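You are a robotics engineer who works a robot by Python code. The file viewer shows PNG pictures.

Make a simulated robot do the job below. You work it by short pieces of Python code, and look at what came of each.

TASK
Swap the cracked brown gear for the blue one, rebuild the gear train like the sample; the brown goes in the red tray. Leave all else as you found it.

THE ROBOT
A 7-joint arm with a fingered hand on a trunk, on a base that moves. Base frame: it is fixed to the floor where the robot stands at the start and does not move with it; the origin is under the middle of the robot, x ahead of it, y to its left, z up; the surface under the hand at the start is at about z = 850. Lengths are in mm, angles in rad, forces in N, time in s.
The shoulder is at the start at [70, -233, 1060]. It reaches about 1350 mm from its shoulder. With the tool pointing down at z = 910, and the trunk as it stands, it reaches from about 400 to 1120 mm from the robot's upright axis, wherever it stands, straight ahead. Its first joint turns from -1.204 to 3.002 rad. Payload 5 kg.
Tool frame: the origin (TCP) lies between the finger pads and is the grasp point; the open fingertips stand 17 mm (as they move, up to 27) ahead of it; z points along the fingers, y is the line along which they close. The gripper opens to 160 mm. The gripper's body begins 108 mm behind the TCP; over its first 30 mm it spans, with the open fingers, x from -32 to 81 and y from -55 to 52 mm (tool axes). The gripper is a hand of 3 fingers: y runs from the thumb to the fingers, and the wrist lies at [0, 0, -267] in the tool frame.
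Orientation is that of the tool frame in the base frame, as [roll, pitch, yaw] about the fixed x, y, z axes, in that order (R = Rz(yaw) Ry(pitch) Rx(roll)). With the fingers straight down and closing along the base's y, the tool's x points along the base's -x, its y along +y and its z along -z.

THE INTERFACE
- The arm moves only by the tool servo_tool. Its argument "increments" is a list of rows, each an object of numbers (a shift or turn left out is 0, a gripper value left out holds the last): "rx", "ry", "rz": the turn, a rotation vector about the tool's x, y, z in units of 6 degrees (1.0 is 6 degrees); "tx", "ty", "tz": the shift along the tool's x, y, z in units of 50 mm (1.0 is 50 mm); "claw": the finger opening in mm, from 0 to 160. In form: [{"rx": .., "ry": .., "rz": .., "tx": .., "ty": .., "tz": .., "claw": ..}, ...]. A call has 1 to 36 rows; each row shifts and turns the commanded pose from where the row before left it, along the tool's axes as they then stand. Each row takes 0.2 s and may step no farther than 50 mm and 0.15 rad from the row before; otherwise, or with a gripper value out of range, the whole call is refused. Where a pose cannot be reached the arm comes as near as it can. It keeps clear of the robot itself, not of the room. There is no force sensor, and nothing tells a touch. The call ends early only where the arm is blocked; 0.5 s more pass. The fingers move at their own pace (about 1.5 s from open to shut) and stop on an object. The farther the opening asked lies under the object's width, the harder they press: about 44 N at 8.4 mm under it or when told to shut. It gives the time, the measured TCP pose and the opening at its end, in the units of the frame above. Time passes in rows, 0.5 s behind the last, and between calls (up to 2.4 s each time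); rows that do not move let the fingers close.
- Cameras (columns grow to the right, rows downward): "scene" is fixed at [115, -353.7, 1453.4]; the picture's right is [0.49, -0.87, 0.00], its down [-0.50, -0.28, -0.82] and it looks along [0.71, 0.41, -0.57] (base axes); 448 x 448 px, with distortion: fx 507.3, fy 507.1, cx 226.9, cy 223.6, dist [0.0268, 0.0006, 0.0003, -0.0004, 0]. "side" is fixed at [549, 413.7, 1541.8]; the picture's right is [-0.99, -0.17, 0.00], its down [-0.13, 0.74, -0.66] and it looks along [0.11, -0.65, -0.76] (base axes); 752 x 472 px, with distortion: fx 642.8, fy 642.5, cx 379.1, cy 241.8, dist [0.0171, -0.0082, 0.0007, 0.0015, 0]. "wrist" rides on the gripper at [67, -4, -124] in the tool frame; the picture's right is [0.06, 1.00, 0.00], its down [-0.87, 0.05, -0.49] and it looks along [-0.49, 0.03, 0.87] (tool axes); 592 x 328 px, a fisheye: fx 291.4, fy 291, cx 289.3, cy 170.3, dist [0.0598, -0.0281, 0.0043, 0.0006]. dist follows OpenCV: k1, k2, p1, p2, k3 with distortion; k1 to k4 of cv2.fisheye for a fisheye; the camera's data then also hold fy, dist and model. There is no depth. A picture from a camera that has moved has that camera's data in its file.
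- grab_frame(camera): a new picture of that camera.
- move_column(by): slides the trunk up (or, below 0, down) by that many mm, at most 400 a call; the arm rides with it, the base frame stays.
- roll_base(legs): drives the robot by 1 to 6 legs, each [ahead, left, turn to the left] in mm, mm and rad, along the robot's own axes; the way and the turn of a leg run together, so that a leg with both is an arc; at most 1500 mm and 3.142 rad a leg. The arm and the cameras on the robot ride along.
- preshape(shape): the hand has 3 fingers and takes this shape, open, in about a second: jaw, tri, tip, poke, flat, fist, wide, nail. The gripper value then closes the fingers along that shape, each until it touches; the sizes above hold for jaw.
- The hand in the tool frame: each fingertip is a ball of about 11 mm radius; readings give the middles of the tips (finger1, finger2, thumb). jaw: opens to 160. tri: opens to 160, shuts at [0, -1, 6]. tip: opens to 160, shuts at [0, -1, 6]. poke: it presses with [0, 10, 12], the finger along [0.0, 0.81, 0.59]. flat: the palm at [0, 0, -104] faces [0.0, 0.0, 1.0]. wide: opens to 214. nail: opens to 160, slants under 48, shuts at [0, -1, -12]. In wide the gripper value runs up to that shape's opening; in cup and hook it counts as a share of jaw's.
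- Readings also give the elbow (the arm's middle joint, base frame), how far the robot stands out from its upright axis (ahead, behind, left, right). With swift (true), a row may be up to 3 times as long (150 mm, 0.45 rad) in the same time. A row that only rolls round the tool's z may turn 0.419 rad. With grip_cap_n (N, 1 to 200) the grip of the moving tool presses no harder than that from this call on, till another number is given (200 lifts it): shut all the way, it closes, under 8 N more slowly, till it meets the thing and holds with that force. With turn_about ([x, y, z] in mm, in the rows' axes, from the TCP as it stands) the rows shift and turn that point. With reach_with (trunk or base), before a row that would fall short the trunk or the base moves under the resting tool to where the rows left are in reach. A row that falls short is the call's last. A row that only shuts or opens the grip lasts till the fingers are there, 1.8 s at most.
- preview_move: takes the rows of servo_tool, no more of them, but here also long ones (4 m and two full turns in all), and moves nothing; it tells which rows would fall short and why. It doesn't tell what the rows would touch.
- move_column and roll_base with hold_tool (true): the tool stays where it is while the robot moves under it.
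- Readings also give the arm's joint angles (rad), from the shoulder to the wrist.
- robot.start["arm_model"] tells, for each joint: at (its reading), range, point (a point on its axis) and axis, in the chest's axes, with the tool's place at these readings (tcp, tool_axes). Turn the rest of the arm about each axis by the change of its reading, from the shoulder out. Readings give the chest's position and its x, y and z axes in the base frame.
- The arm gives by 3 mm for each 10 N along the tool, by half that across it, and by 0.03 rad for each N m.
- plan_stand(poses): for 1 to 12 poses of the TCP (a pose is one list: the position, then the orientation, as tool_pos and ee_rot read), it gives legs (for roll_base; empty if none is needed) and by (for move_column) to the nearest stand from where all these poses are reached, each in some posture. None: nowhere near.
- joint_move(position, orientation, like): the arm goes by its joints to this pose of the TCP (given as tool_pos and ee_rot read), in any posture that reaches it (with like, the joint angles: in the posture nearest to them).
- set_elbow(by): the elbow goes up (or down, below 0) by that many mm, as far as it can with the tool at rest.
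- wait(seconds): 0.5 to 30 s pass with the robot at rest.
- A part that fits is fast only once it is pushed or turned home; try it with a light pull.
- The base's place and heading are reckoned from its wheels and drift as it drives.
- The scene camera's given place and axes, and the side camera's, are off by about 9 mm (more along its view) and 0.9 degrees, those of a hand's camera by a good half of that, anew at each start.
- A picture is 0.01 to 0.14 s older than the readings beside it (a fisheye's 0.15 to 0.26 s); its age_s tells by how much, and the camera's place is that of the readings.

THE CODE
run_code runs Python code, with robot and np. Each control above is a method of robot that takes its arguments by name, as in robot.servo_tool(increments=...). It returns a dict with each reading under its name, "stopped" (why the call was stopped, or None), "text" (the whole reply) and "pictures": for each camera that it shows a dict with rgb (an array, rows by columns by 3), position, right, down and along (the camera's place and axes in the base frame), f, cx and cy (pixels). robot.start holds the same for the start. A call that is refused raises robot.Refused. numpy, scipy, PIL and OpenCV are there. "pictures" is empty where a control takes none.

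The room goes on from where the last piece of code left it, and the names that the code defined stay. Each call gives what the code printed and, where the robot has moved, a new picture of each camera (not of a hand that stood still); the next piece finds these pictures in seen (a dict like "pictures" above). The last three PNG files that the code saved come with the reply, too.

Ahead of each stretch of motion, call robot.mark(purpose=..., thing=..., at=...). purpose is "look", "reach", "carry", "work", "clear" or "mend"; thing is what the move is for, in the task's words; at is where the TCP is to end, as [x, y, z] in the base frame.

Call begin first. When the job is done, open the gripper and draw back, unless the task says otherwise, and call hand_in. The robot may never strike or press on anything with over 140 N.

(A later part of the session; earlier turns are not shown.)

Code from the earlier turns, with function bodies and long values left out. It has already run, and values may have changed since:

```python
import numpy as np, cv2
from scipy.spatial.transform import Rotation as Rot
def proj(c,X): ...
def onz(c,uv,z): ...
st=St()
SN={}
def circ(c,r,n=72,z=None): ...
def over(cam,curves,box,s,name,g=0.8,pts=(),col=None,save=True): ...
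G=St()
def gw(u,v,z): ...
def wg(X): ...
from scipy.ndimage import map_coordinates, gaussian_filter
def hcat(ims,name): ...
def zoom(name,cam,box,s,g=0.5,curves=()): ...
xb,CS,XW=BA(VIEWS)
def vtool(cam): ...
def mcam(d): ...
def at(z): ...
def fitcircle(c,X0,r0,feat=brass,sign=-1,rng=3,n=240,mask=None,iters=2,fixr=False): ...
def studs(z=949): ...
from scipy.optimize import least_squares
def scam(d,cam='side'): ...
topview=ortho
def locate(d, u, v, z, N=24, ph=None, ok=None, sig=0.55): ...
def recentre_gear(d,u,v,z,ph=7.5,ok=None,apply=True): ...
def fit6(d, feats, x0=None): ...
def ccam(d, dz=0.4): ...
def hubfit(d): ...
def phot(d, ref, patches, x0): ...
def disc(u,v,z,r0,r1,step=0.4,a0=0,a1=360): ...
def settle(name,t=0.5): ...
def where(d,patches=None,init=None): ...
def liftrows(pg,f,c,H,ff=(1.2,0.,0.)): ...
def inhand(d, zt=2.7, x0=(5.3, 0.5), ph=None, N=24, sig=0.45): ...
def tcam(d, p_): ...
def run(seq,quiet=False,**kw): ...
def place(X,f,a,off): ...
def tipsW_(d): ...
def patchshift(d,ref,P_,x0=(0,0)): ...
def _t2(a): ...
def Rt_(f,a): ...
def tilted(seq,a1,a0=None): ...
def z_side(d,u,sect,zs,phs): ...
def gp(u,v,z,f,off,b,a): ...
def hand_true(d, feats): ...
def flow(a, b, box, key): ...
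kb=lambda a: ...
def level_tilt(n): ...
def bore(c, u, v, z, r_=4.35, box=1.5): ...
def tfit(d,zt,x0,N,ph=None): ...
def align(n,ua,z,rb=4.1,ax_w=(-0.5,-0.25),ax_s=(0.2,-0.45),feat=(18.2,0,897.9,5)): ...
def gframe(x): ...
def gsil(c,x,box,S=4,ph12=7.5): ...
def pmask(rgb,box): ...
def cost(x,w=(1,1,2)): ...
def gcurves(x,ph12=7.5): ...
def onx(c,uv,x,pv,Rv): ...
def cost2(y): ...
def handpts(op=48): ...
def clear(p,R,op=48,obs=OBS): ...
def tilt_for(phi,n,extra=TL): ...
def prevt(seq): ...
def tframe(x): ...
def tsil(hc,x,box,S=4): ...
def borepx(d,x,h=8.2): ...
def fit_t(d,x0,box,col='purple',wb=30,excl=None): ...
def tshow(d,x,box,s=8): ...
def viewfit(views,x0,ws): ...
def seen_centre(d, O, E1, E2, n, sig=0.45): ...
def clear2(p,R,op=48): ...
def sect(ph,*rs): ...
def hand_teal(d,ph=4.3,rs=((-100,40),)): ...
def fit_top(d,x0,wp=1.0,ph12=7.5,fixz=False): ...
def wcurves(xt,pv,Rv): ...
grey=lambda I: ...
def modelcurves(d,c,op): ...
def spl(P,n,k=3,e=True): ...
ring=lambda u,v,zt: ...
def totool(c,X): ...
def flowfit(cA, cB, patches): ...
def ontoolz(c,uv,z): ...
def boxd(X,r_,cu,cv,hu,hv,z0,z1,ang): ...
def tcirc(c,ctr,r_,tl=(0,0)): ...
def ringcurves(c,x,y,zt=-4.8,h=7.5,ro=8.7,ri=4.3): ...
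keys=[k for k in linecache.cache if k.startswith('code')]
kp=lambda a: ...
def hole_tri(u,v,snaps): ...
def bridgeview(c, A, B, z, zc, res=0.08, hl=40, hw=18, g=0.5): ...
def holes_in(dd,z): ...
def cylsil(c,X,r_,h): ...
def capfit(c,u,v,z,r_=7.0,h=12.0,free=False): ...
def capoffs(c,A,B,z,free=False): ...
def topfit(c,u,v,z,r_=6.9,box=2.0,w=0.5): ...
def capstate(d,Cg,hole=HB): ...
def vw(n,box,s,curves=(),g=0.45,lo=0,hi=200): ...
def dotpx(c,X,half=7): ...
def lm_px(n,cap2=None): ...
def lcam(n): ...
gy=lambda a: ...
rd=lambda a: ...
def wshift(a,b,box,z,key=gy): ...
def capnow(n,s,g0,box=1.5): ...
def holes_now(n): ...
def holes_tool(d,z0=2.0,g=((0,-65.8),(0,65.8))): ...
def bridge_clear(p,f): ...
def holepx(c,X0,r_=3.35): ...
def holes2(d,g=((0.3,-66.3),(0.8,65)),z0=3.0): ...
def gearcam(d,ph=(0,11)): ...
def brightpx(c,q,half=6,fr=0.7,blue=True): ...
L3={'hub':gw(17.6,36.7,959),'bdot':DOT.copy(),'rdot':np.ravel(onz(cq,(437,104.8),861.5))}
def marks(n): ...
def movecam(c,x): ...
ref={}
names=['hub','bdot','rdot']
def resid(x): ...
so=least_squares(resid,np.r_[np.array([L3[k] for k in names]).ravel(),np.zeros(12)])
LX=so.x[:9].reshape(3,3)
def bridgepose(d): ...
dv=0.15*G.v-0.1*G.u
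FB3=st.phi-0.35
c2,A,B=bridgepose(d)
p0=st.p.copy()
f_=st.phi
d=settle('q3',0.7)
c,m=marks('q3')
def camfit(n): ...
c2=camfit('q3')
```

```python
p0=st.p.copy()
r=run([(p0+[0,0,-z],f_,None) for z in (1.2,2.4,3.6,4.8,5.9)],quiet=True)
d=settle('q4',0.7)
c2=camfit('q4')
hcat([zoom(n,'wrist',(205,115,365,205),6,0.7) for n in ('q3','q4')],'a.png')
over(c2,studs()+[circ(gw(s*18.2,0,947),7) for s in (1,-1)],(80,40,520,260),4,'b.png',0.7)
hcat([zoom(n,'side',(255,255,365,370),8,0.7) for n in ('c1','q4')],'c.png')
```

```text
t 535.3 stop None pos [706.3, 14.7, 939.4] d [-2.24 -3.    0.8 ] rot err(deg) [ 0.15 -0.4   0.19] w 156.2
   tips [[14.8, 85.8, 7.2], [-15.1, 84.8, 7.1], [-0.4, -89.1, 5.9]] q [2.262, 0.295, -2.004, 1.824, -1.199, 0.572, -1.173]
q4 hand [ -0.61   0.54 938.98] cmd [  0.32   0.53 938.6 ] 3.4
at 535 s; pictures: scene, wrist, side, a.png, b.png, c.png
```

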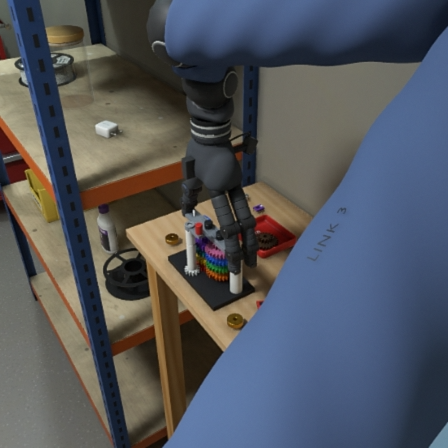

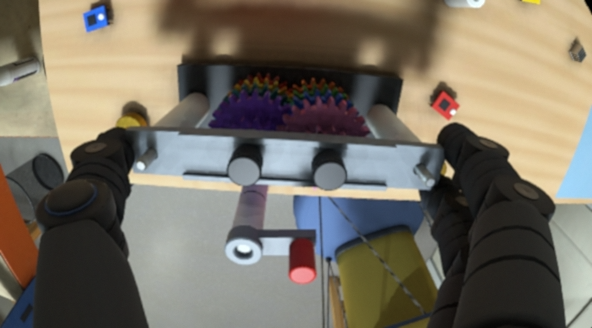

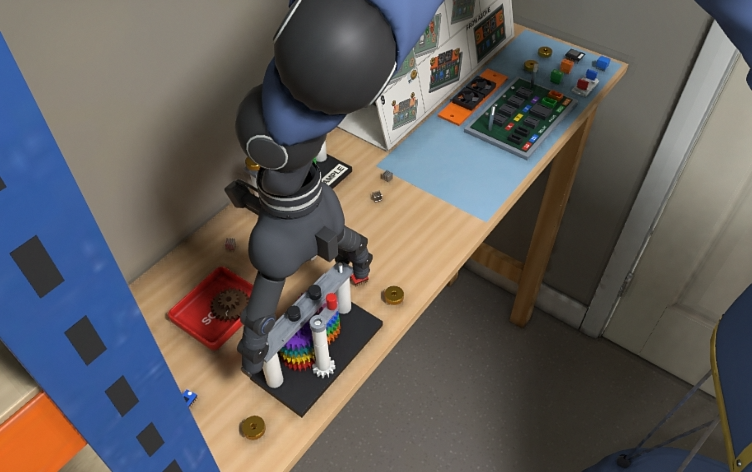

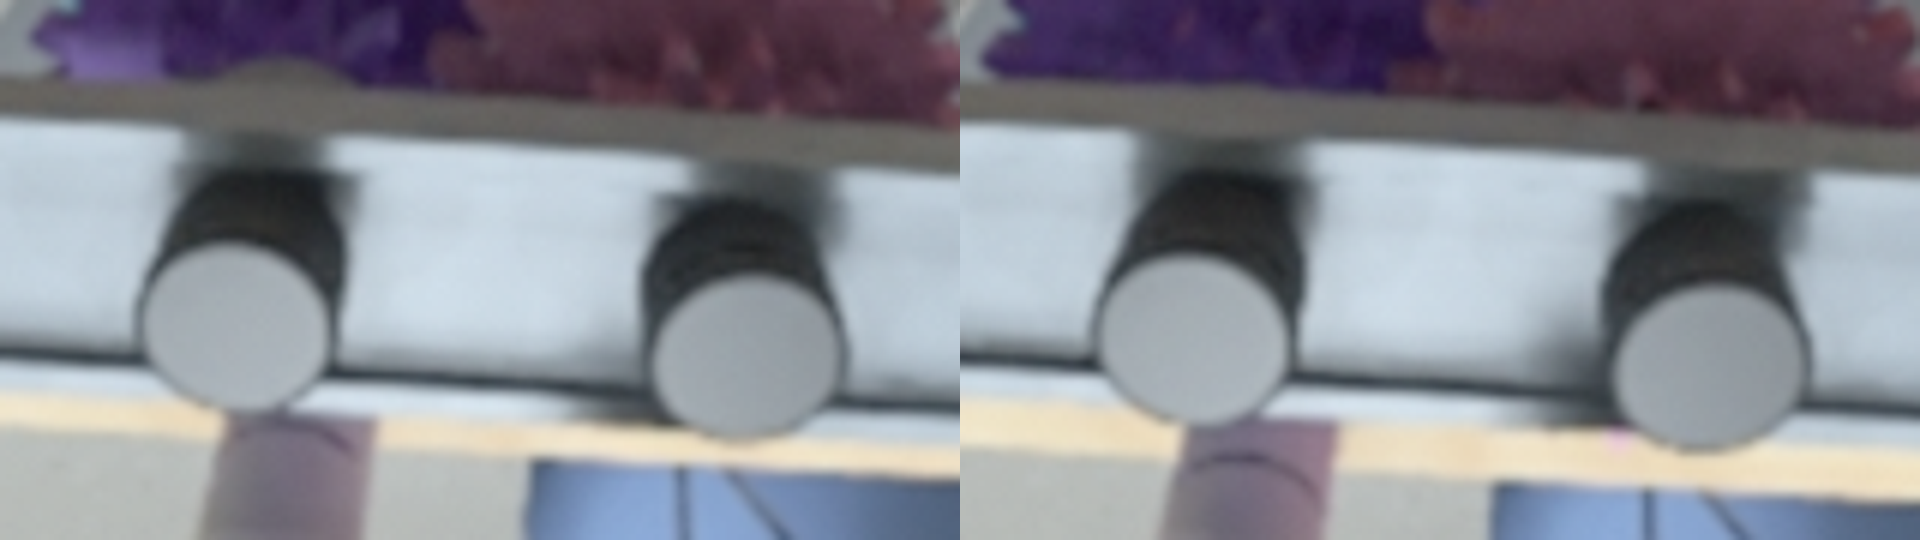

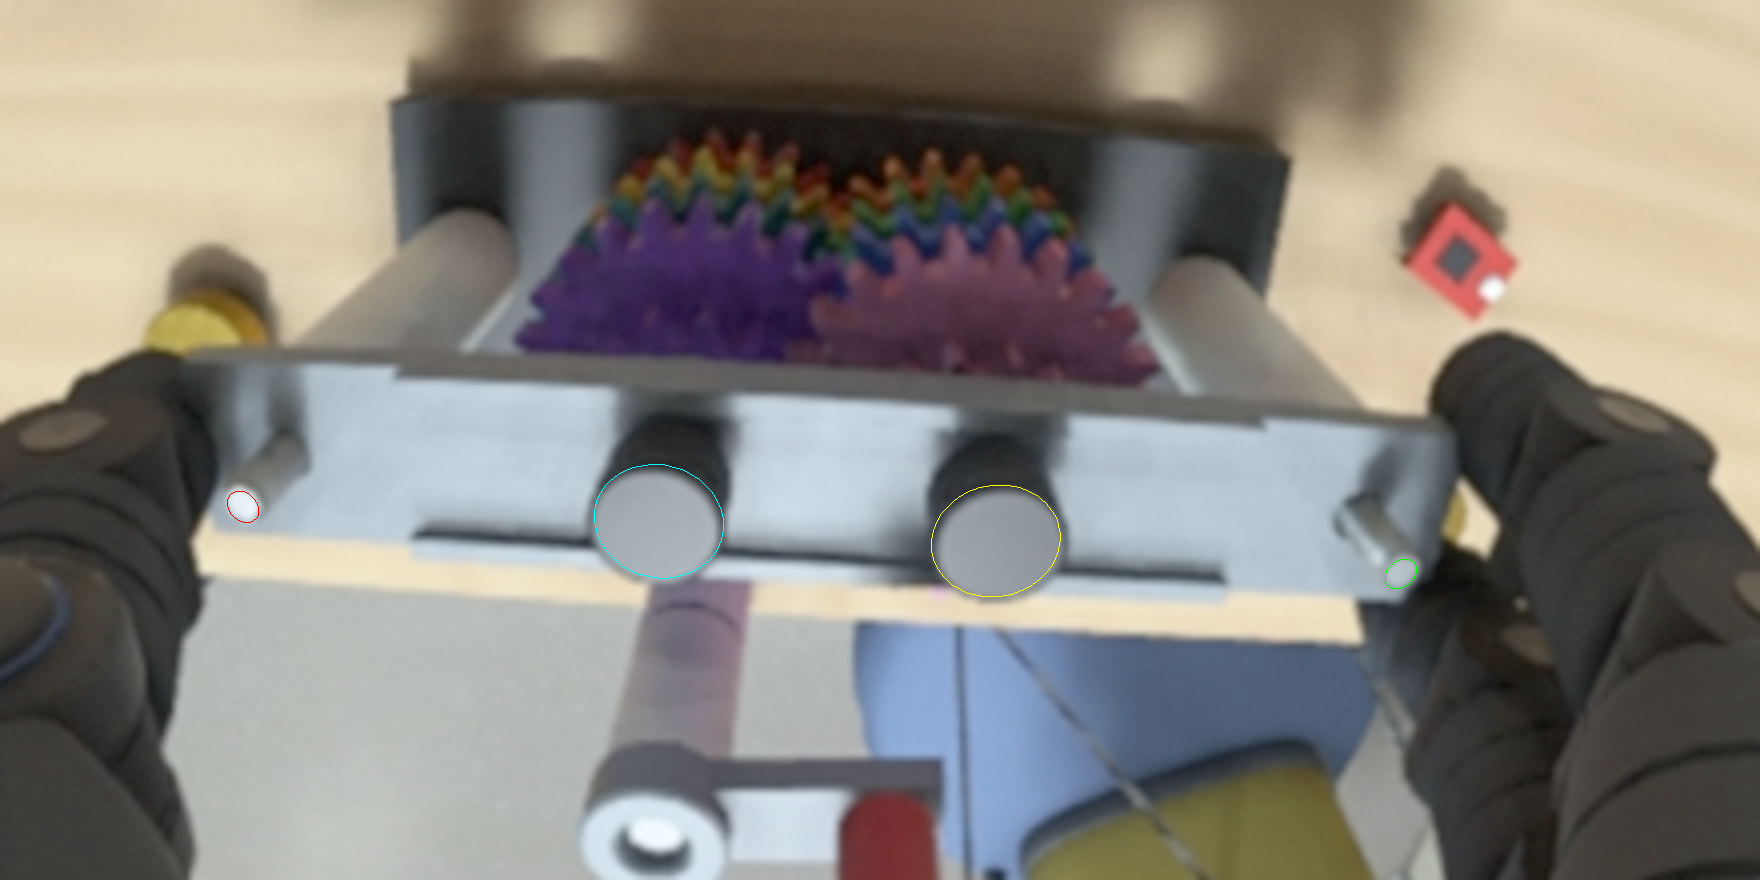

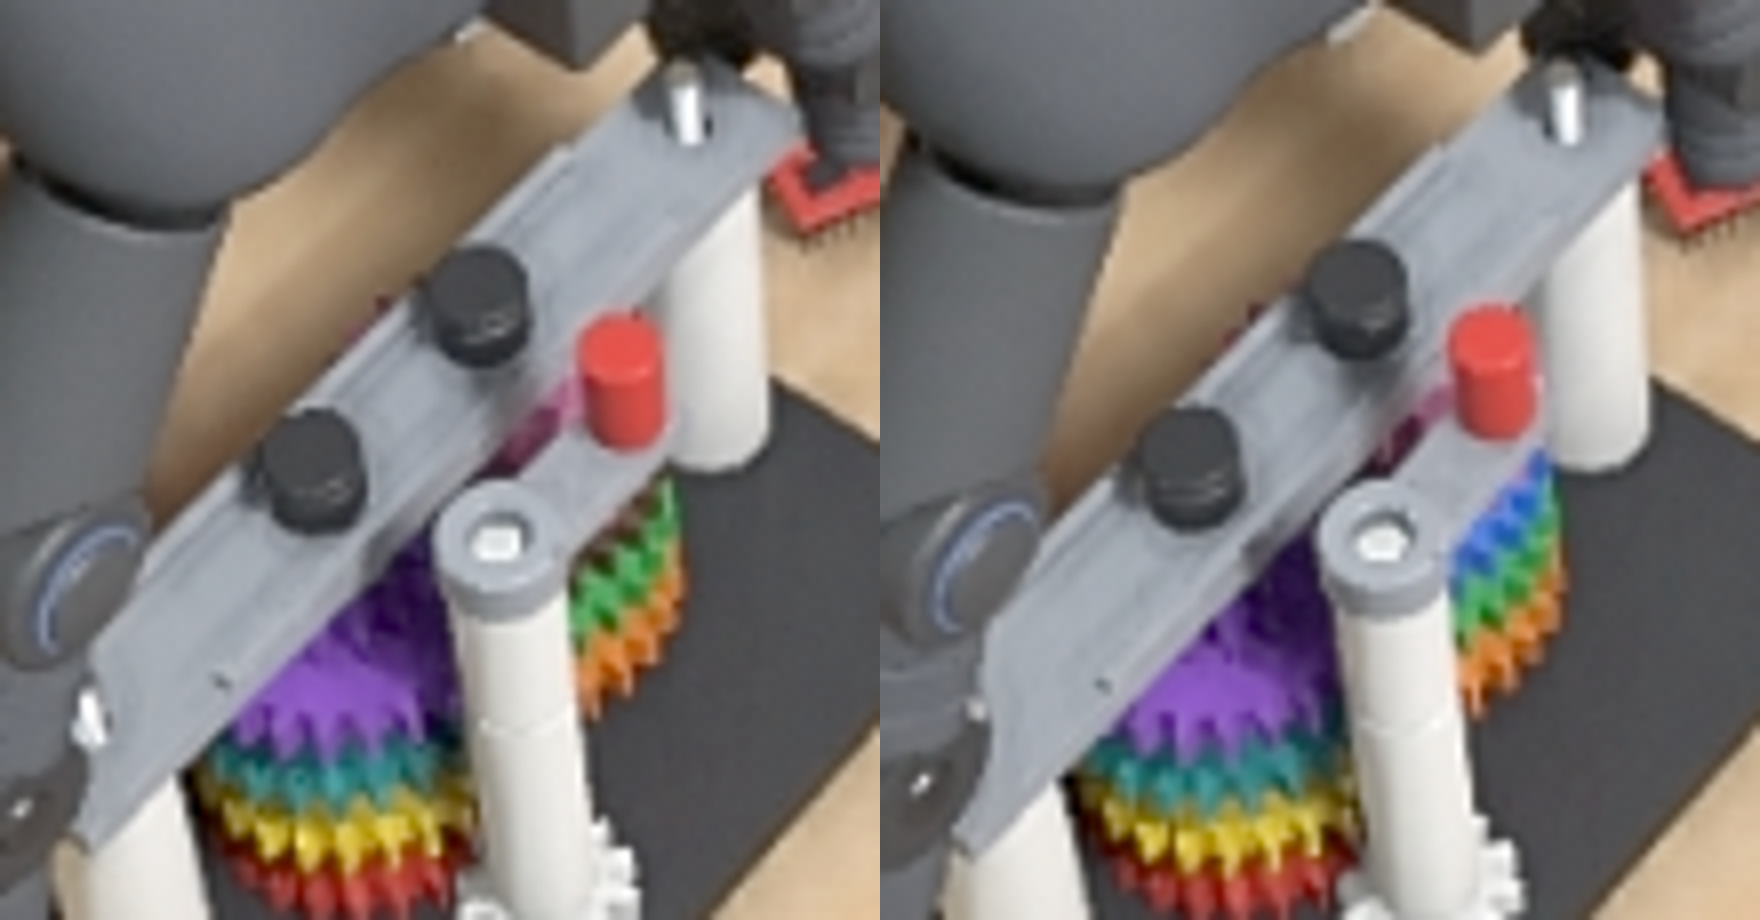

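```python
import inspect, linecache
from PIL import Image
d=SN['q4']
Image.fromarray(d['side']['rgb']).resize((1504,944),Image.LANCZOS).save('a.png')
Image.fromarray(d['wrist']['rgb']).resize((1776,984),Image.LANCZOS).save('b.png')
Image.fromarray(SN['s0']['side']['rgb']).resize((1504,944),Image.LANCZOS).save('c.png')
```

```text
at 535 s; pictures: a.png, b.png, c.png
```

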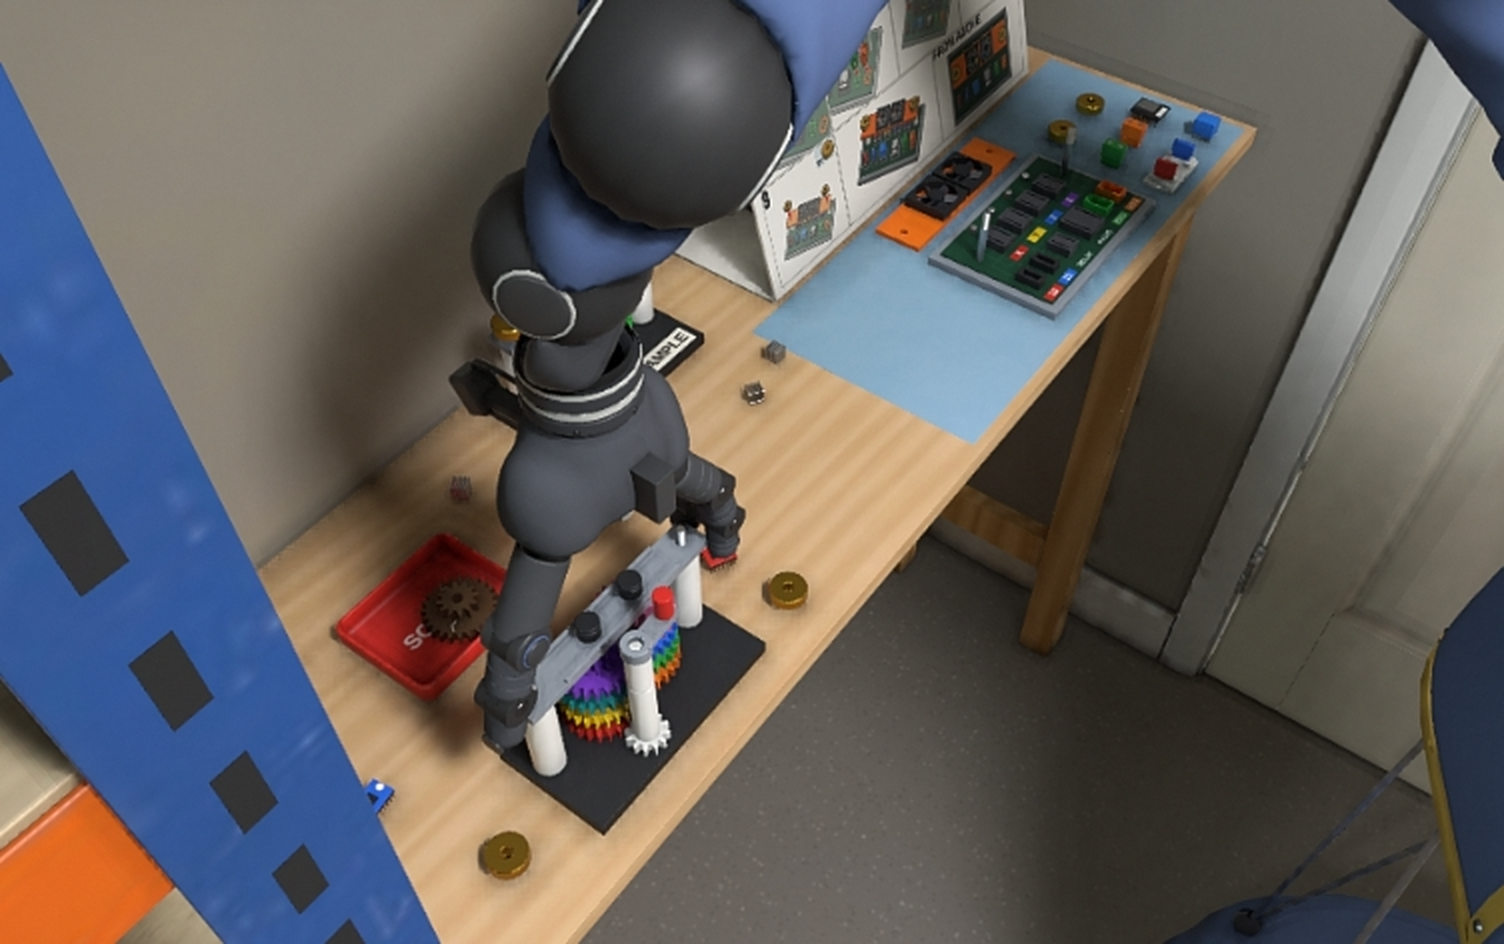

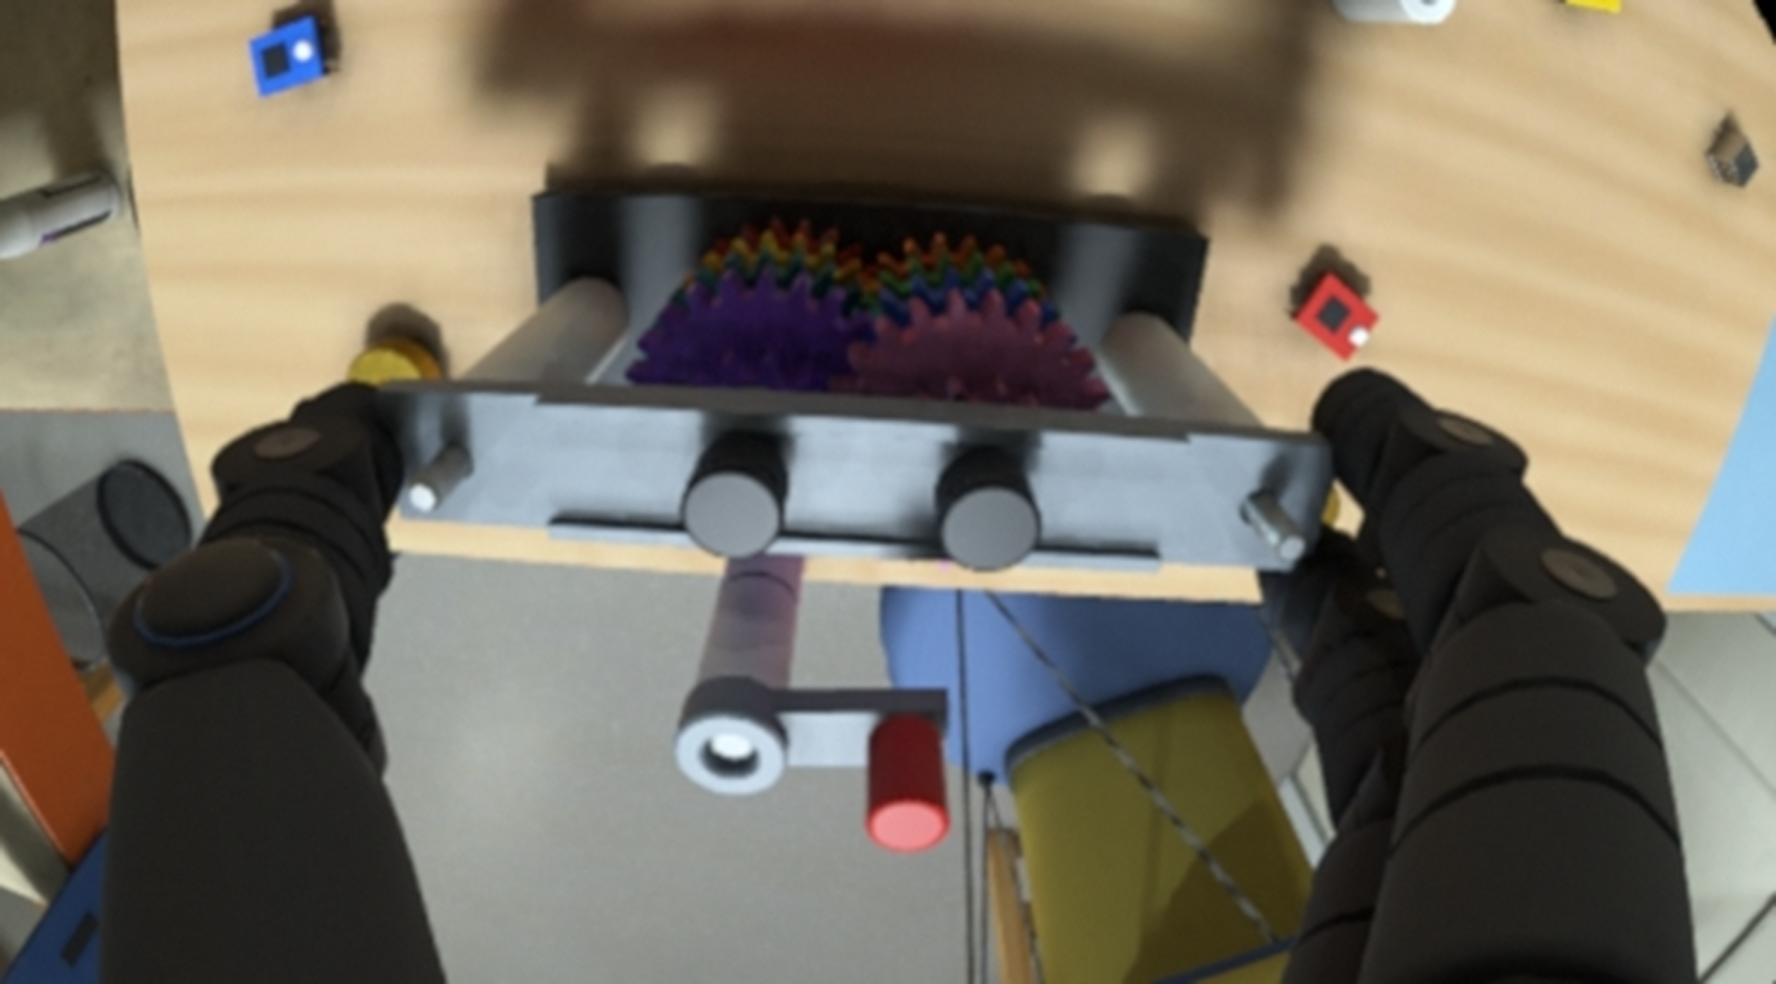

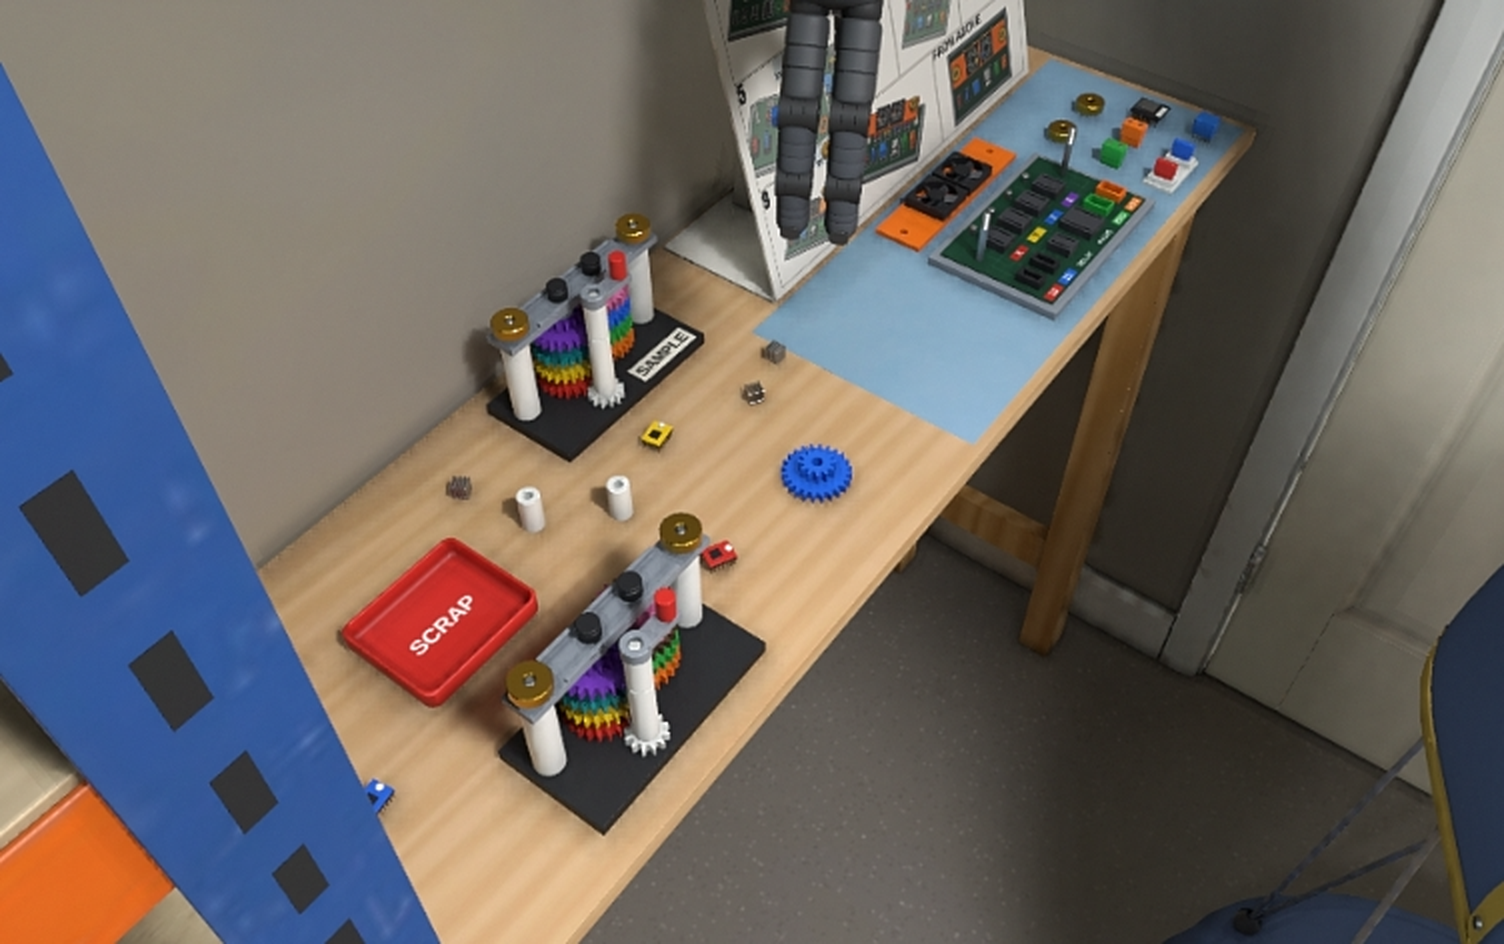

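```python
ims=[zoom(n,'side',(275,275,335,330),10,0.6) for n in ('s0','c1','q4')]
hcat(ims,'a.png')
from scipy.ndimage import shift as ndshift
def imshift(n0,n1,X,h=6,cam='side'):
    c=CS[cam]; q=proj(c,X)[0]; A=gaussian_filter(SN[n0][cam]['rgb'].astype(float),(0.6,0.6,0)); B=gaussian_filter(SN[n1][cam]['rgb'].astype(float),(0.6,0.6,0))
    yy,xx=np.mgrid[-h:h+1,-h:h+1]; m=xx**2+yy**2<=h*h; xs=q[0]+xx[m]; ys=q[1]+yy[m]
    a=np.stack([map_coordinates(A[...,k],[ys,xs],order=3) for k in range(3)],1)
    def f(x):
        b=np.stack([map_coordinates(B[...,k],[ys+x[1],xs+x[0]],order=3) for k in range(3)],1); return (b*x[2]+x[3]-a).ravel()
    s=least_squares(f,[0,0,1,0]); return np.round(s.x,2),round(np.sqrt(np.mean(s.fun**2)),1)
for u in (18.2,-18.2):
    print('px per mm z',proj(CS['side'],gw(u,0,948))-proj(CS['side'],gw(u,0,947)))
    for n in ('s0','c1'):
        print(u,n,imshift(n,'q4',gw(u,0,944),8))
print('plate corner',imshift('s0','q4',gw(79.7,52.5,855),8),imshift('s0','q4',gw(-79.7,52.5,855),8))
c=scam(SN['q4'])
for nm,(u,v) in (('A',(124.5,20)),('B',(-120.6,41.5))):
    X,r,E,ok,s=fitcircle(c,gw(u,v,862.5),12.7); print(nm,wg(X),r)
print(st.p,wg(st.p),st.phi,st.claw)
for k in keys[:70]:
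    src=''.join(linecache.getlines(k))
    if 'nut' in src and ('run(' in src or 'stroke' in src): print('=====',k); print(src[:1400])
```

```text
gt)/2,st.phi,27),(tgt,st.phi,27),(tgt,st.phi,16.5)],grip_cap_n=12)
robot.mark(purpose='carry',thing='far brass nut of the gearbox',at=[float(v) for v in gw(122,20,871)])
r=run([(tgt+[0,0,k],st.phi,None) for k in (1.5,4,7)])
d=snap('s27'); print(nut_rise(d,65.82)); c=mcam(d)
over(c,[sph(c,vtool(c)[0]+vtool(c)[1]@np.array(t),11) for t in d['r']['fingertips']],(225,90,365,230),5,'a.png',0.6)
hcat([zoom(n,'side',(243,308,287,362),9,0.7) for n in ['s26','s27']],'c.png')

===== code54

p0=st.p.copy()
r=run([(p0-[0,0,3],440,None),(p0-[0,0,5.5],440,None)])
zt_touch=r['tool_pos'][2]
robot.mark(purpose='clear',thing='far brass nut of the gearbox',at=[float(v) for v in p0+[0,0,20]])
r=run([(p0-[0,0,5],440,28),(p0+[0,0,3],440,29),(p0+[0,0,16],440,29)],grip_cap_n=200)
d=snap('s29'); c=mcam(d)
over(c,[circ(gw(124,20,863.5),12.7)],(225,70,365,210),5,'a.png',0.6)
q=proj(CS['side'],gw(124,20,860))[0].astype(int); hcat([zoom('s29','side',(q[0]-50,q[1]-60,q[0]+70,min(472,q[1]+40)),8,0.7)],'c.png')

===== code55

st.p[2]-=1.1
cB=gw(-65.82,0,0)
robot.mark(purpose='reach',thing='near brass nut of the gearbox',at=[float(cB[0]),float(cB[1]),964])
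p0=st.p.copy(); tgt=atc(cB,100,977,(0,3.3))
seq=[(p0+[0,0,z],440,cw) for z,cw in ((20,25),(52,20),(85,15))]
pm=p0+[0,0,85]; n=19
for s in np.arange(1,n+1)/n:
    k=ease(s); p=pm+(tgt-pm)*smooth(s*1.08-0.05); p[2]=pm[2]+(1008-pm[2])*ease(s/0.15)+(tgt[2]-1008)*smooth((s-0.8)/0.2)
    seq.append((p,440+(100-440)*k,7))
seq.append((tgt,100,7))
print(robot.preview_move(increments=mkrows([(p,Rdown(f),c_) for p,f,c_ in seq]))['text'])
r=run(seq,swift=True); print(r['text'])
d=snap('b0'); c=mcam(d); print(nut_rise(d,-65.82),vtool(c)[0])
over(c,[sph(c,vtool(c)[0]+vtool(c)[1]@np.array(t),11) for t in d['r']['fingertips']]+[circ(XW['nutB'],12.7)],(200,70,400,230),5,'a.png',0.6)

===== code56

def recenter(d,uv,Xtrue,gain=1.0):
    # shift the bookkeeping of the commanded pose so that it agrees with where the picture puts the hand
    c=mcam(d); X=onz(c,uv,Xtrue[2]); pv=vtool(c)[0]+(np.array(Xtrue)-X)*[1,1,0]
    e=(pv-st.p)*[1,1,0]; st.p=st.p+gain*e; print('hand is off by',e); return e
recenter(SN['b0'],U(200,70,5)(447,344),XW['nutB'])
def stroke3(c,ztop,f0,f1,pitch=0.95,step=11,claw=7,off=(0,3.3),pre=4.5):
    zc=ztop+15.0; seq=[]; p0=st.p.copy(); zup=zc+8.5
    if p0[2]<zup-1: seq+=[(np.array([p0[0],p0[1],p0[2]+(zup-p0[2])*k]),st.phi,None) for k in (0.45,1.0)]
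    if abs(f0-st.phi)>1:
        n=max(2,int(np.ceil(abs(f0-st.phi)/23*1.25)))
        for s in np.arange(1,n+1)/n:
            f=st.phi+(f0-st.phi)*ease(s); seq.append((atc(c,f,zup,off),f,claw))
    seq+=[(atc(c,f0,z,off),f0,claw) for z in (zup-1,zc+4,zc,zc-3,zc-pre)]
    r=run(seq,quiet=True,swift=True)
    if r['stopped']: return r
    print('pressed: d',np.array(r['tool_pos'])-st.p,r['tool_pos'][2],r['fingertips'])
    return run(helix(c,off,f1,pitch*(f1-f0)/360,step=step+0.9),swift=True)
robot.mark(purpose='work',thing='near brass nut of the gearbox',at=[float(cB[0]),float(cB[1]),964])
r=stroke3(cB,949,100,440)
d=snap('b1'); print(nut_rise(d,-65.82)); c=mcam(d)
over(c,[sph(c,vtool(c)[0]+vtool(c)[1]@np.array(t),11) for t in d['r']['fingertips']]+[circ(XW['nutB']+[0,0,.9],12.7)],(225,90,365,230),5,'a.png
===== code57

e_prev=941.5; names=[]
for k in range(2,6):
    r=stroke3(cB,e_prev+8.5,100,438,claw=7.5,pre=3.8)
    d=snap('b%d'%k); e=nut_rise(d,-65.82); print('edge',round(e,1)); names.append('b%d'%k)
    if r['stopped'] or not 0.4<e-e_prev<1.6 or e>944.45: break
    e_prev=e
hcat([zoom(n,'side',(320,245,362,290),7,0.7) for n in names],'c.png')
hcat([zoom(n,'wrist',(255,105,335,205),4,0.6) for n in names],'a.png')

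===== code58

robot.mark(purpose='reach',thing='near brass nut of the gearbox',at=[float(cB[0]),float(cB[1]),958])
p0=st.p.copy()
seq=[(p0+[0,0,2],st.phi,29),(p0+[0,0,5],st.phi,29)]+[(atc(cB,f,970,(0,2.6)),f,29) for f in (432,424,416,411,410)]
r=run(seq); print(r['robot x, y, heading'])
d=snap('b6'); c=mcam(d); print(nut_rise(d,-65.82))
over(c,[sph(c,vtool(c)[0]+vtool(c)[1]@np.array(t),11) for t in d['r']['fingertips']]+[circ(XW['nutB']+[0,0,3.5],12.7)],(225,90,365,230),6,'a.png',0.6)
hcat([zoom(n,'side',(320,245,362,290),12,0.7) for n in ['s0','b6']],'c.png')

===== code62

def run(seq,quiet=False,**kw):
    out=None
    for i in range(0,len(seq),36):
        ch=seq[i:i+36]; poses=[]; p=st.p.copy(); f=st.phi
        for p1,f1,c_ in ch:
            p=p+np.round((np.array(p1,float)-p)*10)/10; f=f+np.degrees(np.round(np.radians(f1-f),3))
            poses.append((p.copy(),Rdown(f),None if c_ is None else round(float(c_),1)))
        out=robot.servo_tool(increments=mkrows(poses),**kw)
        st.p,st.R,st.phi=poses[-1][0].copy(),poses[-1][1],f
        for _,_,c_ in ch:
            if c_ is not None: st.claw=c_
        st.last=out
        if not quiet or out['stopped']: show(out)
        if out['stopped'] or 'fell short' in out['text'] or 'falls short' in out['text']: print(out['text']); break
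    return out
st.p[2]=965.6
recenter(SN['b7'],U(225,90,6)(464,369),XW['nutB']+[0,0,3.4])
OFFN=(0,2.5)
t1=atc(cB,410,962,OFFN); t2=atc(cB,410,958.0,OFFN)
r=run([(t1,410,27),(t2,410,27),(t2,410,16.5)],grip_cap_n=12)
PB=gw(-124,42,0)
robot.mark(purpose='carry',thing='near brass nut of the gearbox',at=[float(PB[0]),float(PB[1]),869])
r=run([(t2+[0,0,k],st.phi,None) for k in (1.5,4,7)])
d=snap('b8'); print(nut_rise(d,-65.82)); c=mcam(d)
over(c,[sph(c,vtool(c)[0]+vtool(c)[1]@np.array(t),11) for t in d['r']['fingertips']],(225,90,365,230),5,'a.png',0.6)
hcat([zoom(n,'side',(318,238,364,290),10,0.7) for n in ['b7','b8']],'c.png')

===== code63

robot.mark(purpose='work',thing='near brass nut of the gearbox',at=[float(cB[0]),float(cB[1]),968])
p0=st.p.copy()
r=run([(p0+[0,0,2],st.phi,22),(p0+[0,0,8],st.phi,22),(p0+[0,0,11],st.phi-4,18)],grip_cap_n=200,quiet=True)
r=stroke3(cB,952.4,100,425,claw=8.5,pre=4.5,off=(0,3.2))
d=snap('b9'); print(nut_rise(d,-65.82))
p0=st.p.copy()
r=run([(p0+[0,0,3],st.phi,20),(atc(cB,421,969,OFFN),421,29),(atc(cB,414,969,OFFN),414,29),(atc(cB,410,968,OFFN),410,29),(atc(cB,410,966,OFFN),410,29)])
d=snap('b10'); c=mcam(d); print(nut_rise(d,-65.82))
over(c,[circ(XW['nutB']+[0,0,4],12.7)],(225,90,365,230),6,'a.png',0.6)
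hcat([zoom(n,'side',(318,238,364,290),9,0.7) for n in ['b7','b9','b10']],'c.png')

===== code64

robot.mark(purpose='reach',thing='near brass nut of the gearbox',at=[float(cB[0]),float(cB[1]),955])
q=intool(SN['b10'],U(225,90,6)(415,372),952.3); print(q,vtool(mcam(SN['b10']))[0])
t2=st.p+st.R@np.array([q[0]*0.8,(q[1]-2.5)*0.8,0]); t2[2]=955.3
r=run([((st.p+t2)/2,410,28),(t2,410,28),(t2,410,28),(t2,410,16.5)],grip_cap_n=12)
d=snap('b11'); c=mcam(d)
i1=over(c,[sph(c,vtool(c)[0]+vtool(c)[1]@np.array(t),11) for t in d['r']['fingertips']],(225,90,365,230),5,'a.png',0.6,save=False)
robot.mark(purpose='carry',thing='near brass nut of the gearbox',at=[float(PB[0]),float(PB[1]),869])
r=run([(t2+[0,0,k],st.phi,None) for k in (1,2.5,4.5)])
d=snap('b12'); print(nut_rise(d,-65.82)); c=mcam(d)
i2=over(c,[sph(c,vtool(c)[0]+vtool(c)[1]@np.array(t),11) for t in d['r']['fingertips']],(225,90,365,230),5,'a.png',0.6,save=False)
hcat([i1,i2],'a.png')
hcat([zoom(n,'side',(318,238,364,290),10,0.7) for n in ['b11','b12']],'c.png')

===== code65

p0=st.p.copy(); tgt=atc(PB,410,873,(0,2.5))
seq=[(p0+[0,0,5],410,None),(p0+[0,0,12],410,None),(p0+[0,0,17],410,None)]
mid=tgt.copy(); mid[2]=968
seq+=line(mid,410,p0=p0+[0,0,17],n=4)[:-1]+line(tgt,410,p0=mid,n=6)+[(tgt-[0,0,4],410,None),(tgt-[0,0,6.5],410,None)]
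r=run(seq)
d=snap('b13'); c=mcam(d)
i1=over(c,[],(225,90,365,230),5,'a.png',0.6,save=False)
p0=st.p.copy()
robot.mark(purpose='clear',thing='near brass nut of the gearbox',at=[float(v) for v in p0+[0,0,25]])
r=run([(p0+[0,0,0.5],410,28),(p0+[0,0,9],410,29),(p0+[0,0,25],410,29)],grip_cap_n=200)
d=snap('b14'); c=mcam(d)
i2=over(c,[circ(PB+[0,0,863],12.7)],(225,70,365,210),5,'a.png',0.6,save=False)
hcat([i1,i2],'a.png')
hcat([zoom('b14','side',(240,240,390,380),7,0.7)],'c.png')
at 535 s; pictures: a.png
```

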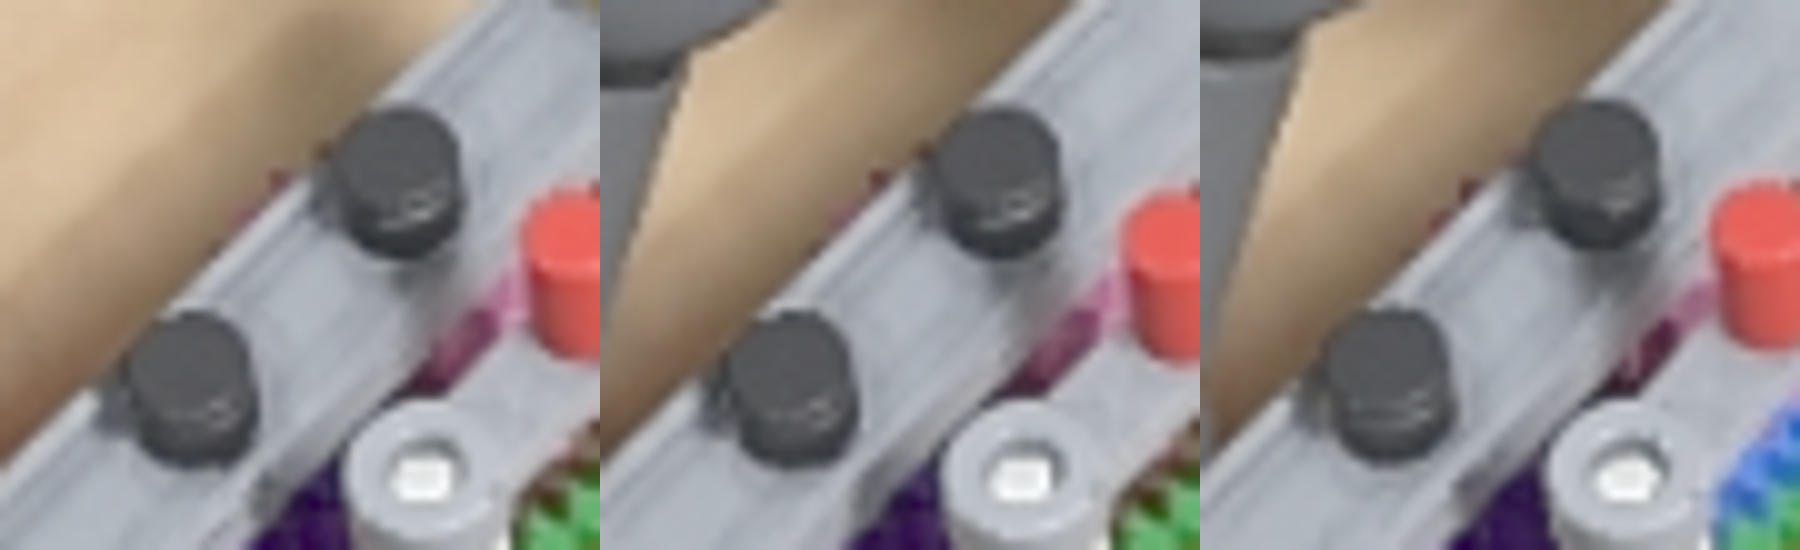

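```python
for u in (18.2,-18.2):
    print('px per mm z',proj(CS['side'],gw(u,0,948))-proj(CS['side'],gw(u,0,947)))
    for n in ('s0','c1'):
        print(u,n,imshift(n,'q4',gw(u,0,944),8))
print('plate corner',imshift('s0','q4',gw(79.7,52.5,855),8),imshift('s0','q4',gw(-79.7,52.5,855),8))
c=scam(SN['q4'])
for nm,(u,v) in (('A',(124.5,20)),('B',(-120.6,41.5))):
    X,r,E,ok,s=fitcircle(c,gw(u,v,862.5),12.7); print(nm,wg(X),r)
print(st.p,wg(st.p),st.phi,st.claw)
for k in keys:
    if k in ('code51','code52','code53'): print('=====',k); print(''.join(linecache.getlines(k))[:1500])
ims=[zoom(n,'wrist',(200,115,380,205),5,0.5) for n in ('c1','q4')]
hcat(ims,'a.png')
print(wg(SN['c1']['cmd'][0]),SN['c1']['cmd'][2:])
```

```text
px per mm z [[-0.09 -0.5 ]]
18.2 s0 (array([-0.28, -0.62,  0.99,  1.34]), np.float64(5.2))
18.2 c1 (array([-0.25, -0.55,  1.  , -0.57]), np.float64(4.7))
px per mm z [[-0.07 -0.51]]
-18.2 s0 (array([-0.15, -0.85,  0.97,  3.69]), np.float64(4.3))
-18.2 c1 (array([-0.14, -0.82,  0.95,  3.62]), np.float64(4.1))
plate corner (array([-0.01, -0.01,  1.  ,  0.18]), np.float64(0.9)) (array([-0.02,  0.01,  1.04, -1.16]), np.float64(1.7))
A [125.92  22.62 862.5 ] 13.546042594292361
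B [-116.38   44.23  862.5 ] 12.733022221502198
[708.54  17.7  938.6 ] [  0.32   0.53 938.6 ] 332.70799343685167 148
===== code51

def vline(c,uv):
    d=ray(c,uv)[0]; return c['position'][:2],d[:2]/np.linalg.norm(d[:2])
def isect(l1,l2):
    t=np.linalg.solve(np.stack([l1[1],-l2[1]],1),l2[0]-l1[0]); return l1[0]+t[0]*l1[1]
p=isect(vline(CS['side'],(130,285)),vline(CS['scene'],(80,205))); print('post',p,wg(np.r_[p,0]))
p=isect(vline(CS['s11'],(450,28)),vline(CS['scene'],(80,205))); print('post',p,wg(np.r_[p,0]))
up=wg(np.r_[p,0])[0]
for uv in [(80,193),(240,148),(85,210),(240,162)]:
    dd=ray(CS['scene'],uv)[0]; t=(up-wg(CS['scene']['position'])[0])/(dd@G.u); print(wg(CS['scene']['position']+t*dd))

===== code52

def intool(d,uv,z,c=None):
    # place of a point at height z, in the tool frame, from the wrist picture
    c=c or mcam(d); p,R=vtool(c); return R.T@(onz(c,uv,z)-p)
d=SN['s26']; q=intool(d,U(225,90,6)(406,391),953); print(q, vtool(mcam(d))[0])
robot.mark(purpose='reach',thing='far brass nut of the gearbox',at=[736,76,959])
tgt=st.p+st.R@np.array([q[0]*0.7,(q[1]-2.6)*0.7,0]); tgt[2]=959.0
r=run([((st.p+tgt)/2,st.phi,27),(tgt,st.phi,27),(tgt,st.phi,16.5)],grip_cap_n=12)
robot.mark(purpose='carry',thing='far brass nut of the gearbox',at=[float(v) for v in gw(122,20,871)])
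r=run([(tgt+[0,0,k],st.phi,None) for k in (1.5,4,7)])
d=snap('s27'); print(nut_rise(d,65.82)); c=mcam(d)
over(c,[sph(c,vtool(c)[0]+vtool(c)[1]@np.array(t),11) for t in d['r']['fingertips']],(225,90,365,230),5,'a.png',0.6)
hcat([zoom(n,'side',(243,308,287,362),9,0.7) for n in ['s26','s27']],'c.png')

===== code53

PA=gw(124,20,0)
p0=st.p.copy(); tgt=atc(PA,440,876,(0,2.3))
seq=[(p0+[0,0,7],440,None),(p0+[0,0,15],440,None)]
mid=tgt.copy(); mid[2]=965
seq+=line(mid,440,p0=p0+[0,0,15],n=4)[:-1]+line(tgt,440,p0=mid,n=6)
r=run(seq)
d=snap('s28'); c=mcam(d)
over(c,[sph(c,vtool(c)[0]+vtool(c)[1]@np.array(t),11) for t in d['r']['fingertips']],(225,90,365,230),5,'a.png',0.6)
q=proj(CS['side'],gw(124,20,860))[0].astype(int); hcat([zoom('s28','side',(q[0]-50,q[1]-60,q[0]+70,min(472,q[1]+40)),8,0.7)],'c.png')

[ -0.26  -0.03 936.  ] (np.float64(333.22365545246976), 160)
at 535 s; pictures: a.png
```

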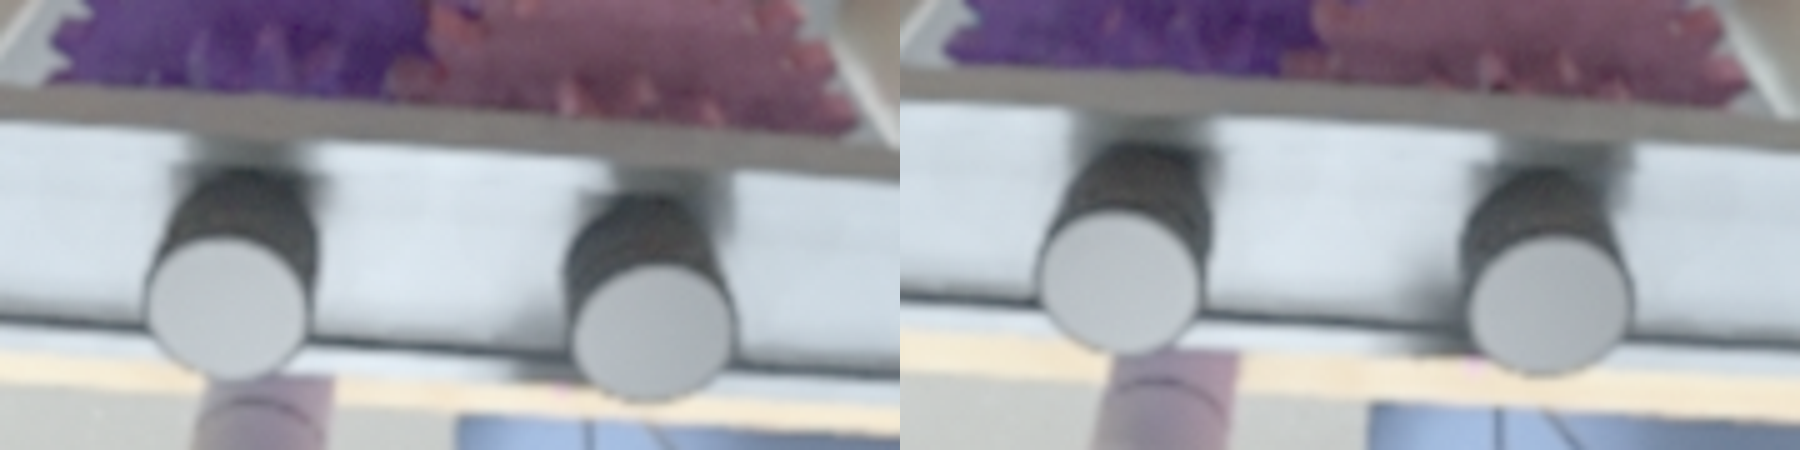

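```python
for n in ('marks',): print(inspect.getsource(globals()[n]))
res={}
for n in ('c1','q4'):
    try: c=camfit(n)
    except Exception as e: print('err',e); c=mcam(SN[n])
    for u in (18.2,-18.2):
        x,s=topfit(c,u,0,947,6.9); res[n,u]=(c,x); print(n,u,x,s,capfit(c,u,0,935.3,7.0,11.7,True))
for u in (18.2,-18.2):
    sh=imshift('c1','q4',gw(u,0,944),8)[0][:2]
    (c0,x0),(c1_,x1)=res['c1',u],res['q4',u]
    def f(dl):
        X=gw(x0[0]+dl[0],x0[1]+dl[1],947+dl[2])
        return np.r_[(proj(c1_,X)-proj(c1_,gw(x1[0],x1[1],947)))[0]/0.3,((proj(CS['side'],X)-proj(CS['side'],gw(x0[0],x0[1],947)))[0]-sh)/0.1]
    s=least_squares(f,[0,0,0.]); print(u,'shift',np.round(s.x,2),s.fun)
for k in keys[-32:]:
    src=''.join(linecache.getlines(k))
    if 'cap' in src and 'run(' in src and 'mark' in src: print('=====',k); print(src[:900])
```

```text
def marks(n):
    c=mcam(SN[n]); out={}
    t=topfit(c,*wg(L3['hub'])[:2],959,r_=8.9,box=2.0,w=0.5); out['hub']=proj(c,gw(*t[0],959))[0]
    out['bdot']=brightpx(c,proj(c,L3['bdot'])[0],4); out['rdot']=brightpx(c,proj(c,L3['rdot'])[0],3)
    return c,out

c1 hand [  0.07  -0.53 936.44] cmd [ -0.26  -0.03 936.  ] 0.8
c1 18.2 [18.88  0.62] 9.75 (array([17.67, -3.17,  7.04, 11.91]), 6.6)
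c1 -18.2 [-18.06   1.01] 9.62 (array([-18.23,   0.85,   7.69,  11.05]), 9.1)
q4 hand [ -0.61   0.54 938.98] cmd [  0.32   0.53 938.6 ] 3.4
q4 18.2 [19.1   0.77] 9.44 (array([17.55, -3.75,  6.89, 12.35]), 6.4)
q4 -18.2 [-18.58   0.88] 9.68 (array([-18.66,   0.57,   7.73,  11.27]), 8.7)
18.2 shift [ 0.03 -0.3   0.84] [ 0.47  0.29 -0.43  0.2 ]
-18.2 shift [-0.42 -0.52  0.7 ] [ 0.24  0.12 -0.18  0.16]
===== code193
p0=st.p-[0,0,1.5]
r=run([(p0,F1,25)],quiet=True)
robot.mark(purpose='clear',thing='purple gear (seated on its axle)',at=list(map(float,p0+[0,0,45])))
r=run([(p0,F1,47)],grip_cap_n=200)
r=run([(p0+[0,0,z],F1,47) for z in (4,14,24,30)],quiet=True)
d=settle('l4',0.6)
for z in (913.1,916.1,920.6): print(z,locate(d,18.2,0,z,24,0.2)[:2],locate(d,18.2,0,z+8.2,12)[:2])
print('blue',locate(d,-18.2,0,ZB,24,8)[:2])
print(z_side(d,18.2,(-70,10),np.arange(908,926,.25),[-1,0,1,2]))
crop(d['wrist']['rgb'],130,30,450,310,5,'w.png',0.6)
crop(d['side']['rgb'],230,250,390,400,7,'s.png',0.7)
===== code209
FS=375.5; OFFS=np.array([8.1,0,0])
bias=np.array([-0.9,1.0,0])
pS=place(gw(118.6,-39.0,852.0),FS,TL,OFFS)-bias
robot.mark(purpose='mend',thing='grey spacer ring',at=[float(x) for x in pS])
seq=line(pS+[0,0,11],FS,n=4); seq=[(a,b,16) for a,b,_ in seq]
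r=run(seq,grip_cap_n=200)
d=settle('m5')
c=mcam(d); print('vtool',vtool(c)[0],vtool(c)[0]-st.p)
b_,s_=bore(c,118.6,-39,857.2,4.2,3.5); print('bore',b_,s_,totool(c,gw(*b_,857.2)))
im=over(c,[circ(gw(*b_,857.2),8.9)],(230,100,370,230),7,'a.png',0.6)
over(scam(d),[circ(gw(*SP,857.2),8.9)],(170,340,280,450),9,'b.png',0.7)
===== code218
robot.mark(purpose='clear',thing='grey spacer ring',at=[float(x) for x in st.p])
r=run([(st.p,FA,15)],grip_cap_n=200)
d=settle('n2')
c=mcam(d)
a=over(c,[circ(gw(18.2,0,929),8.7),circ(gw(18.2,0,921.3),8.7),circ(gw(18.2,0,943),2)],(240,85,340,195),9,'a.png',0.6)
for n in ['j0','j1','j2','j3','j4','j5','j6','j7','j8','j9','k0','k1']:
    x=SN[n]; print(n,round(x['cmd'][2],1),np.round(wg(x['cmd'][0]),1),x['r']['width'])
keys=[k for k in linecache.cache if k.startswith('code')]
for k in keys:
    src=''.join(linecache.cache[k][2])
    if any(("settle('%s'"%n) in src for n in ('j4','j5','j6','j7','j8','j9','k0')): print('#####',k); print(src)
at 535 s; pictures: none, as the robot has not moved
```

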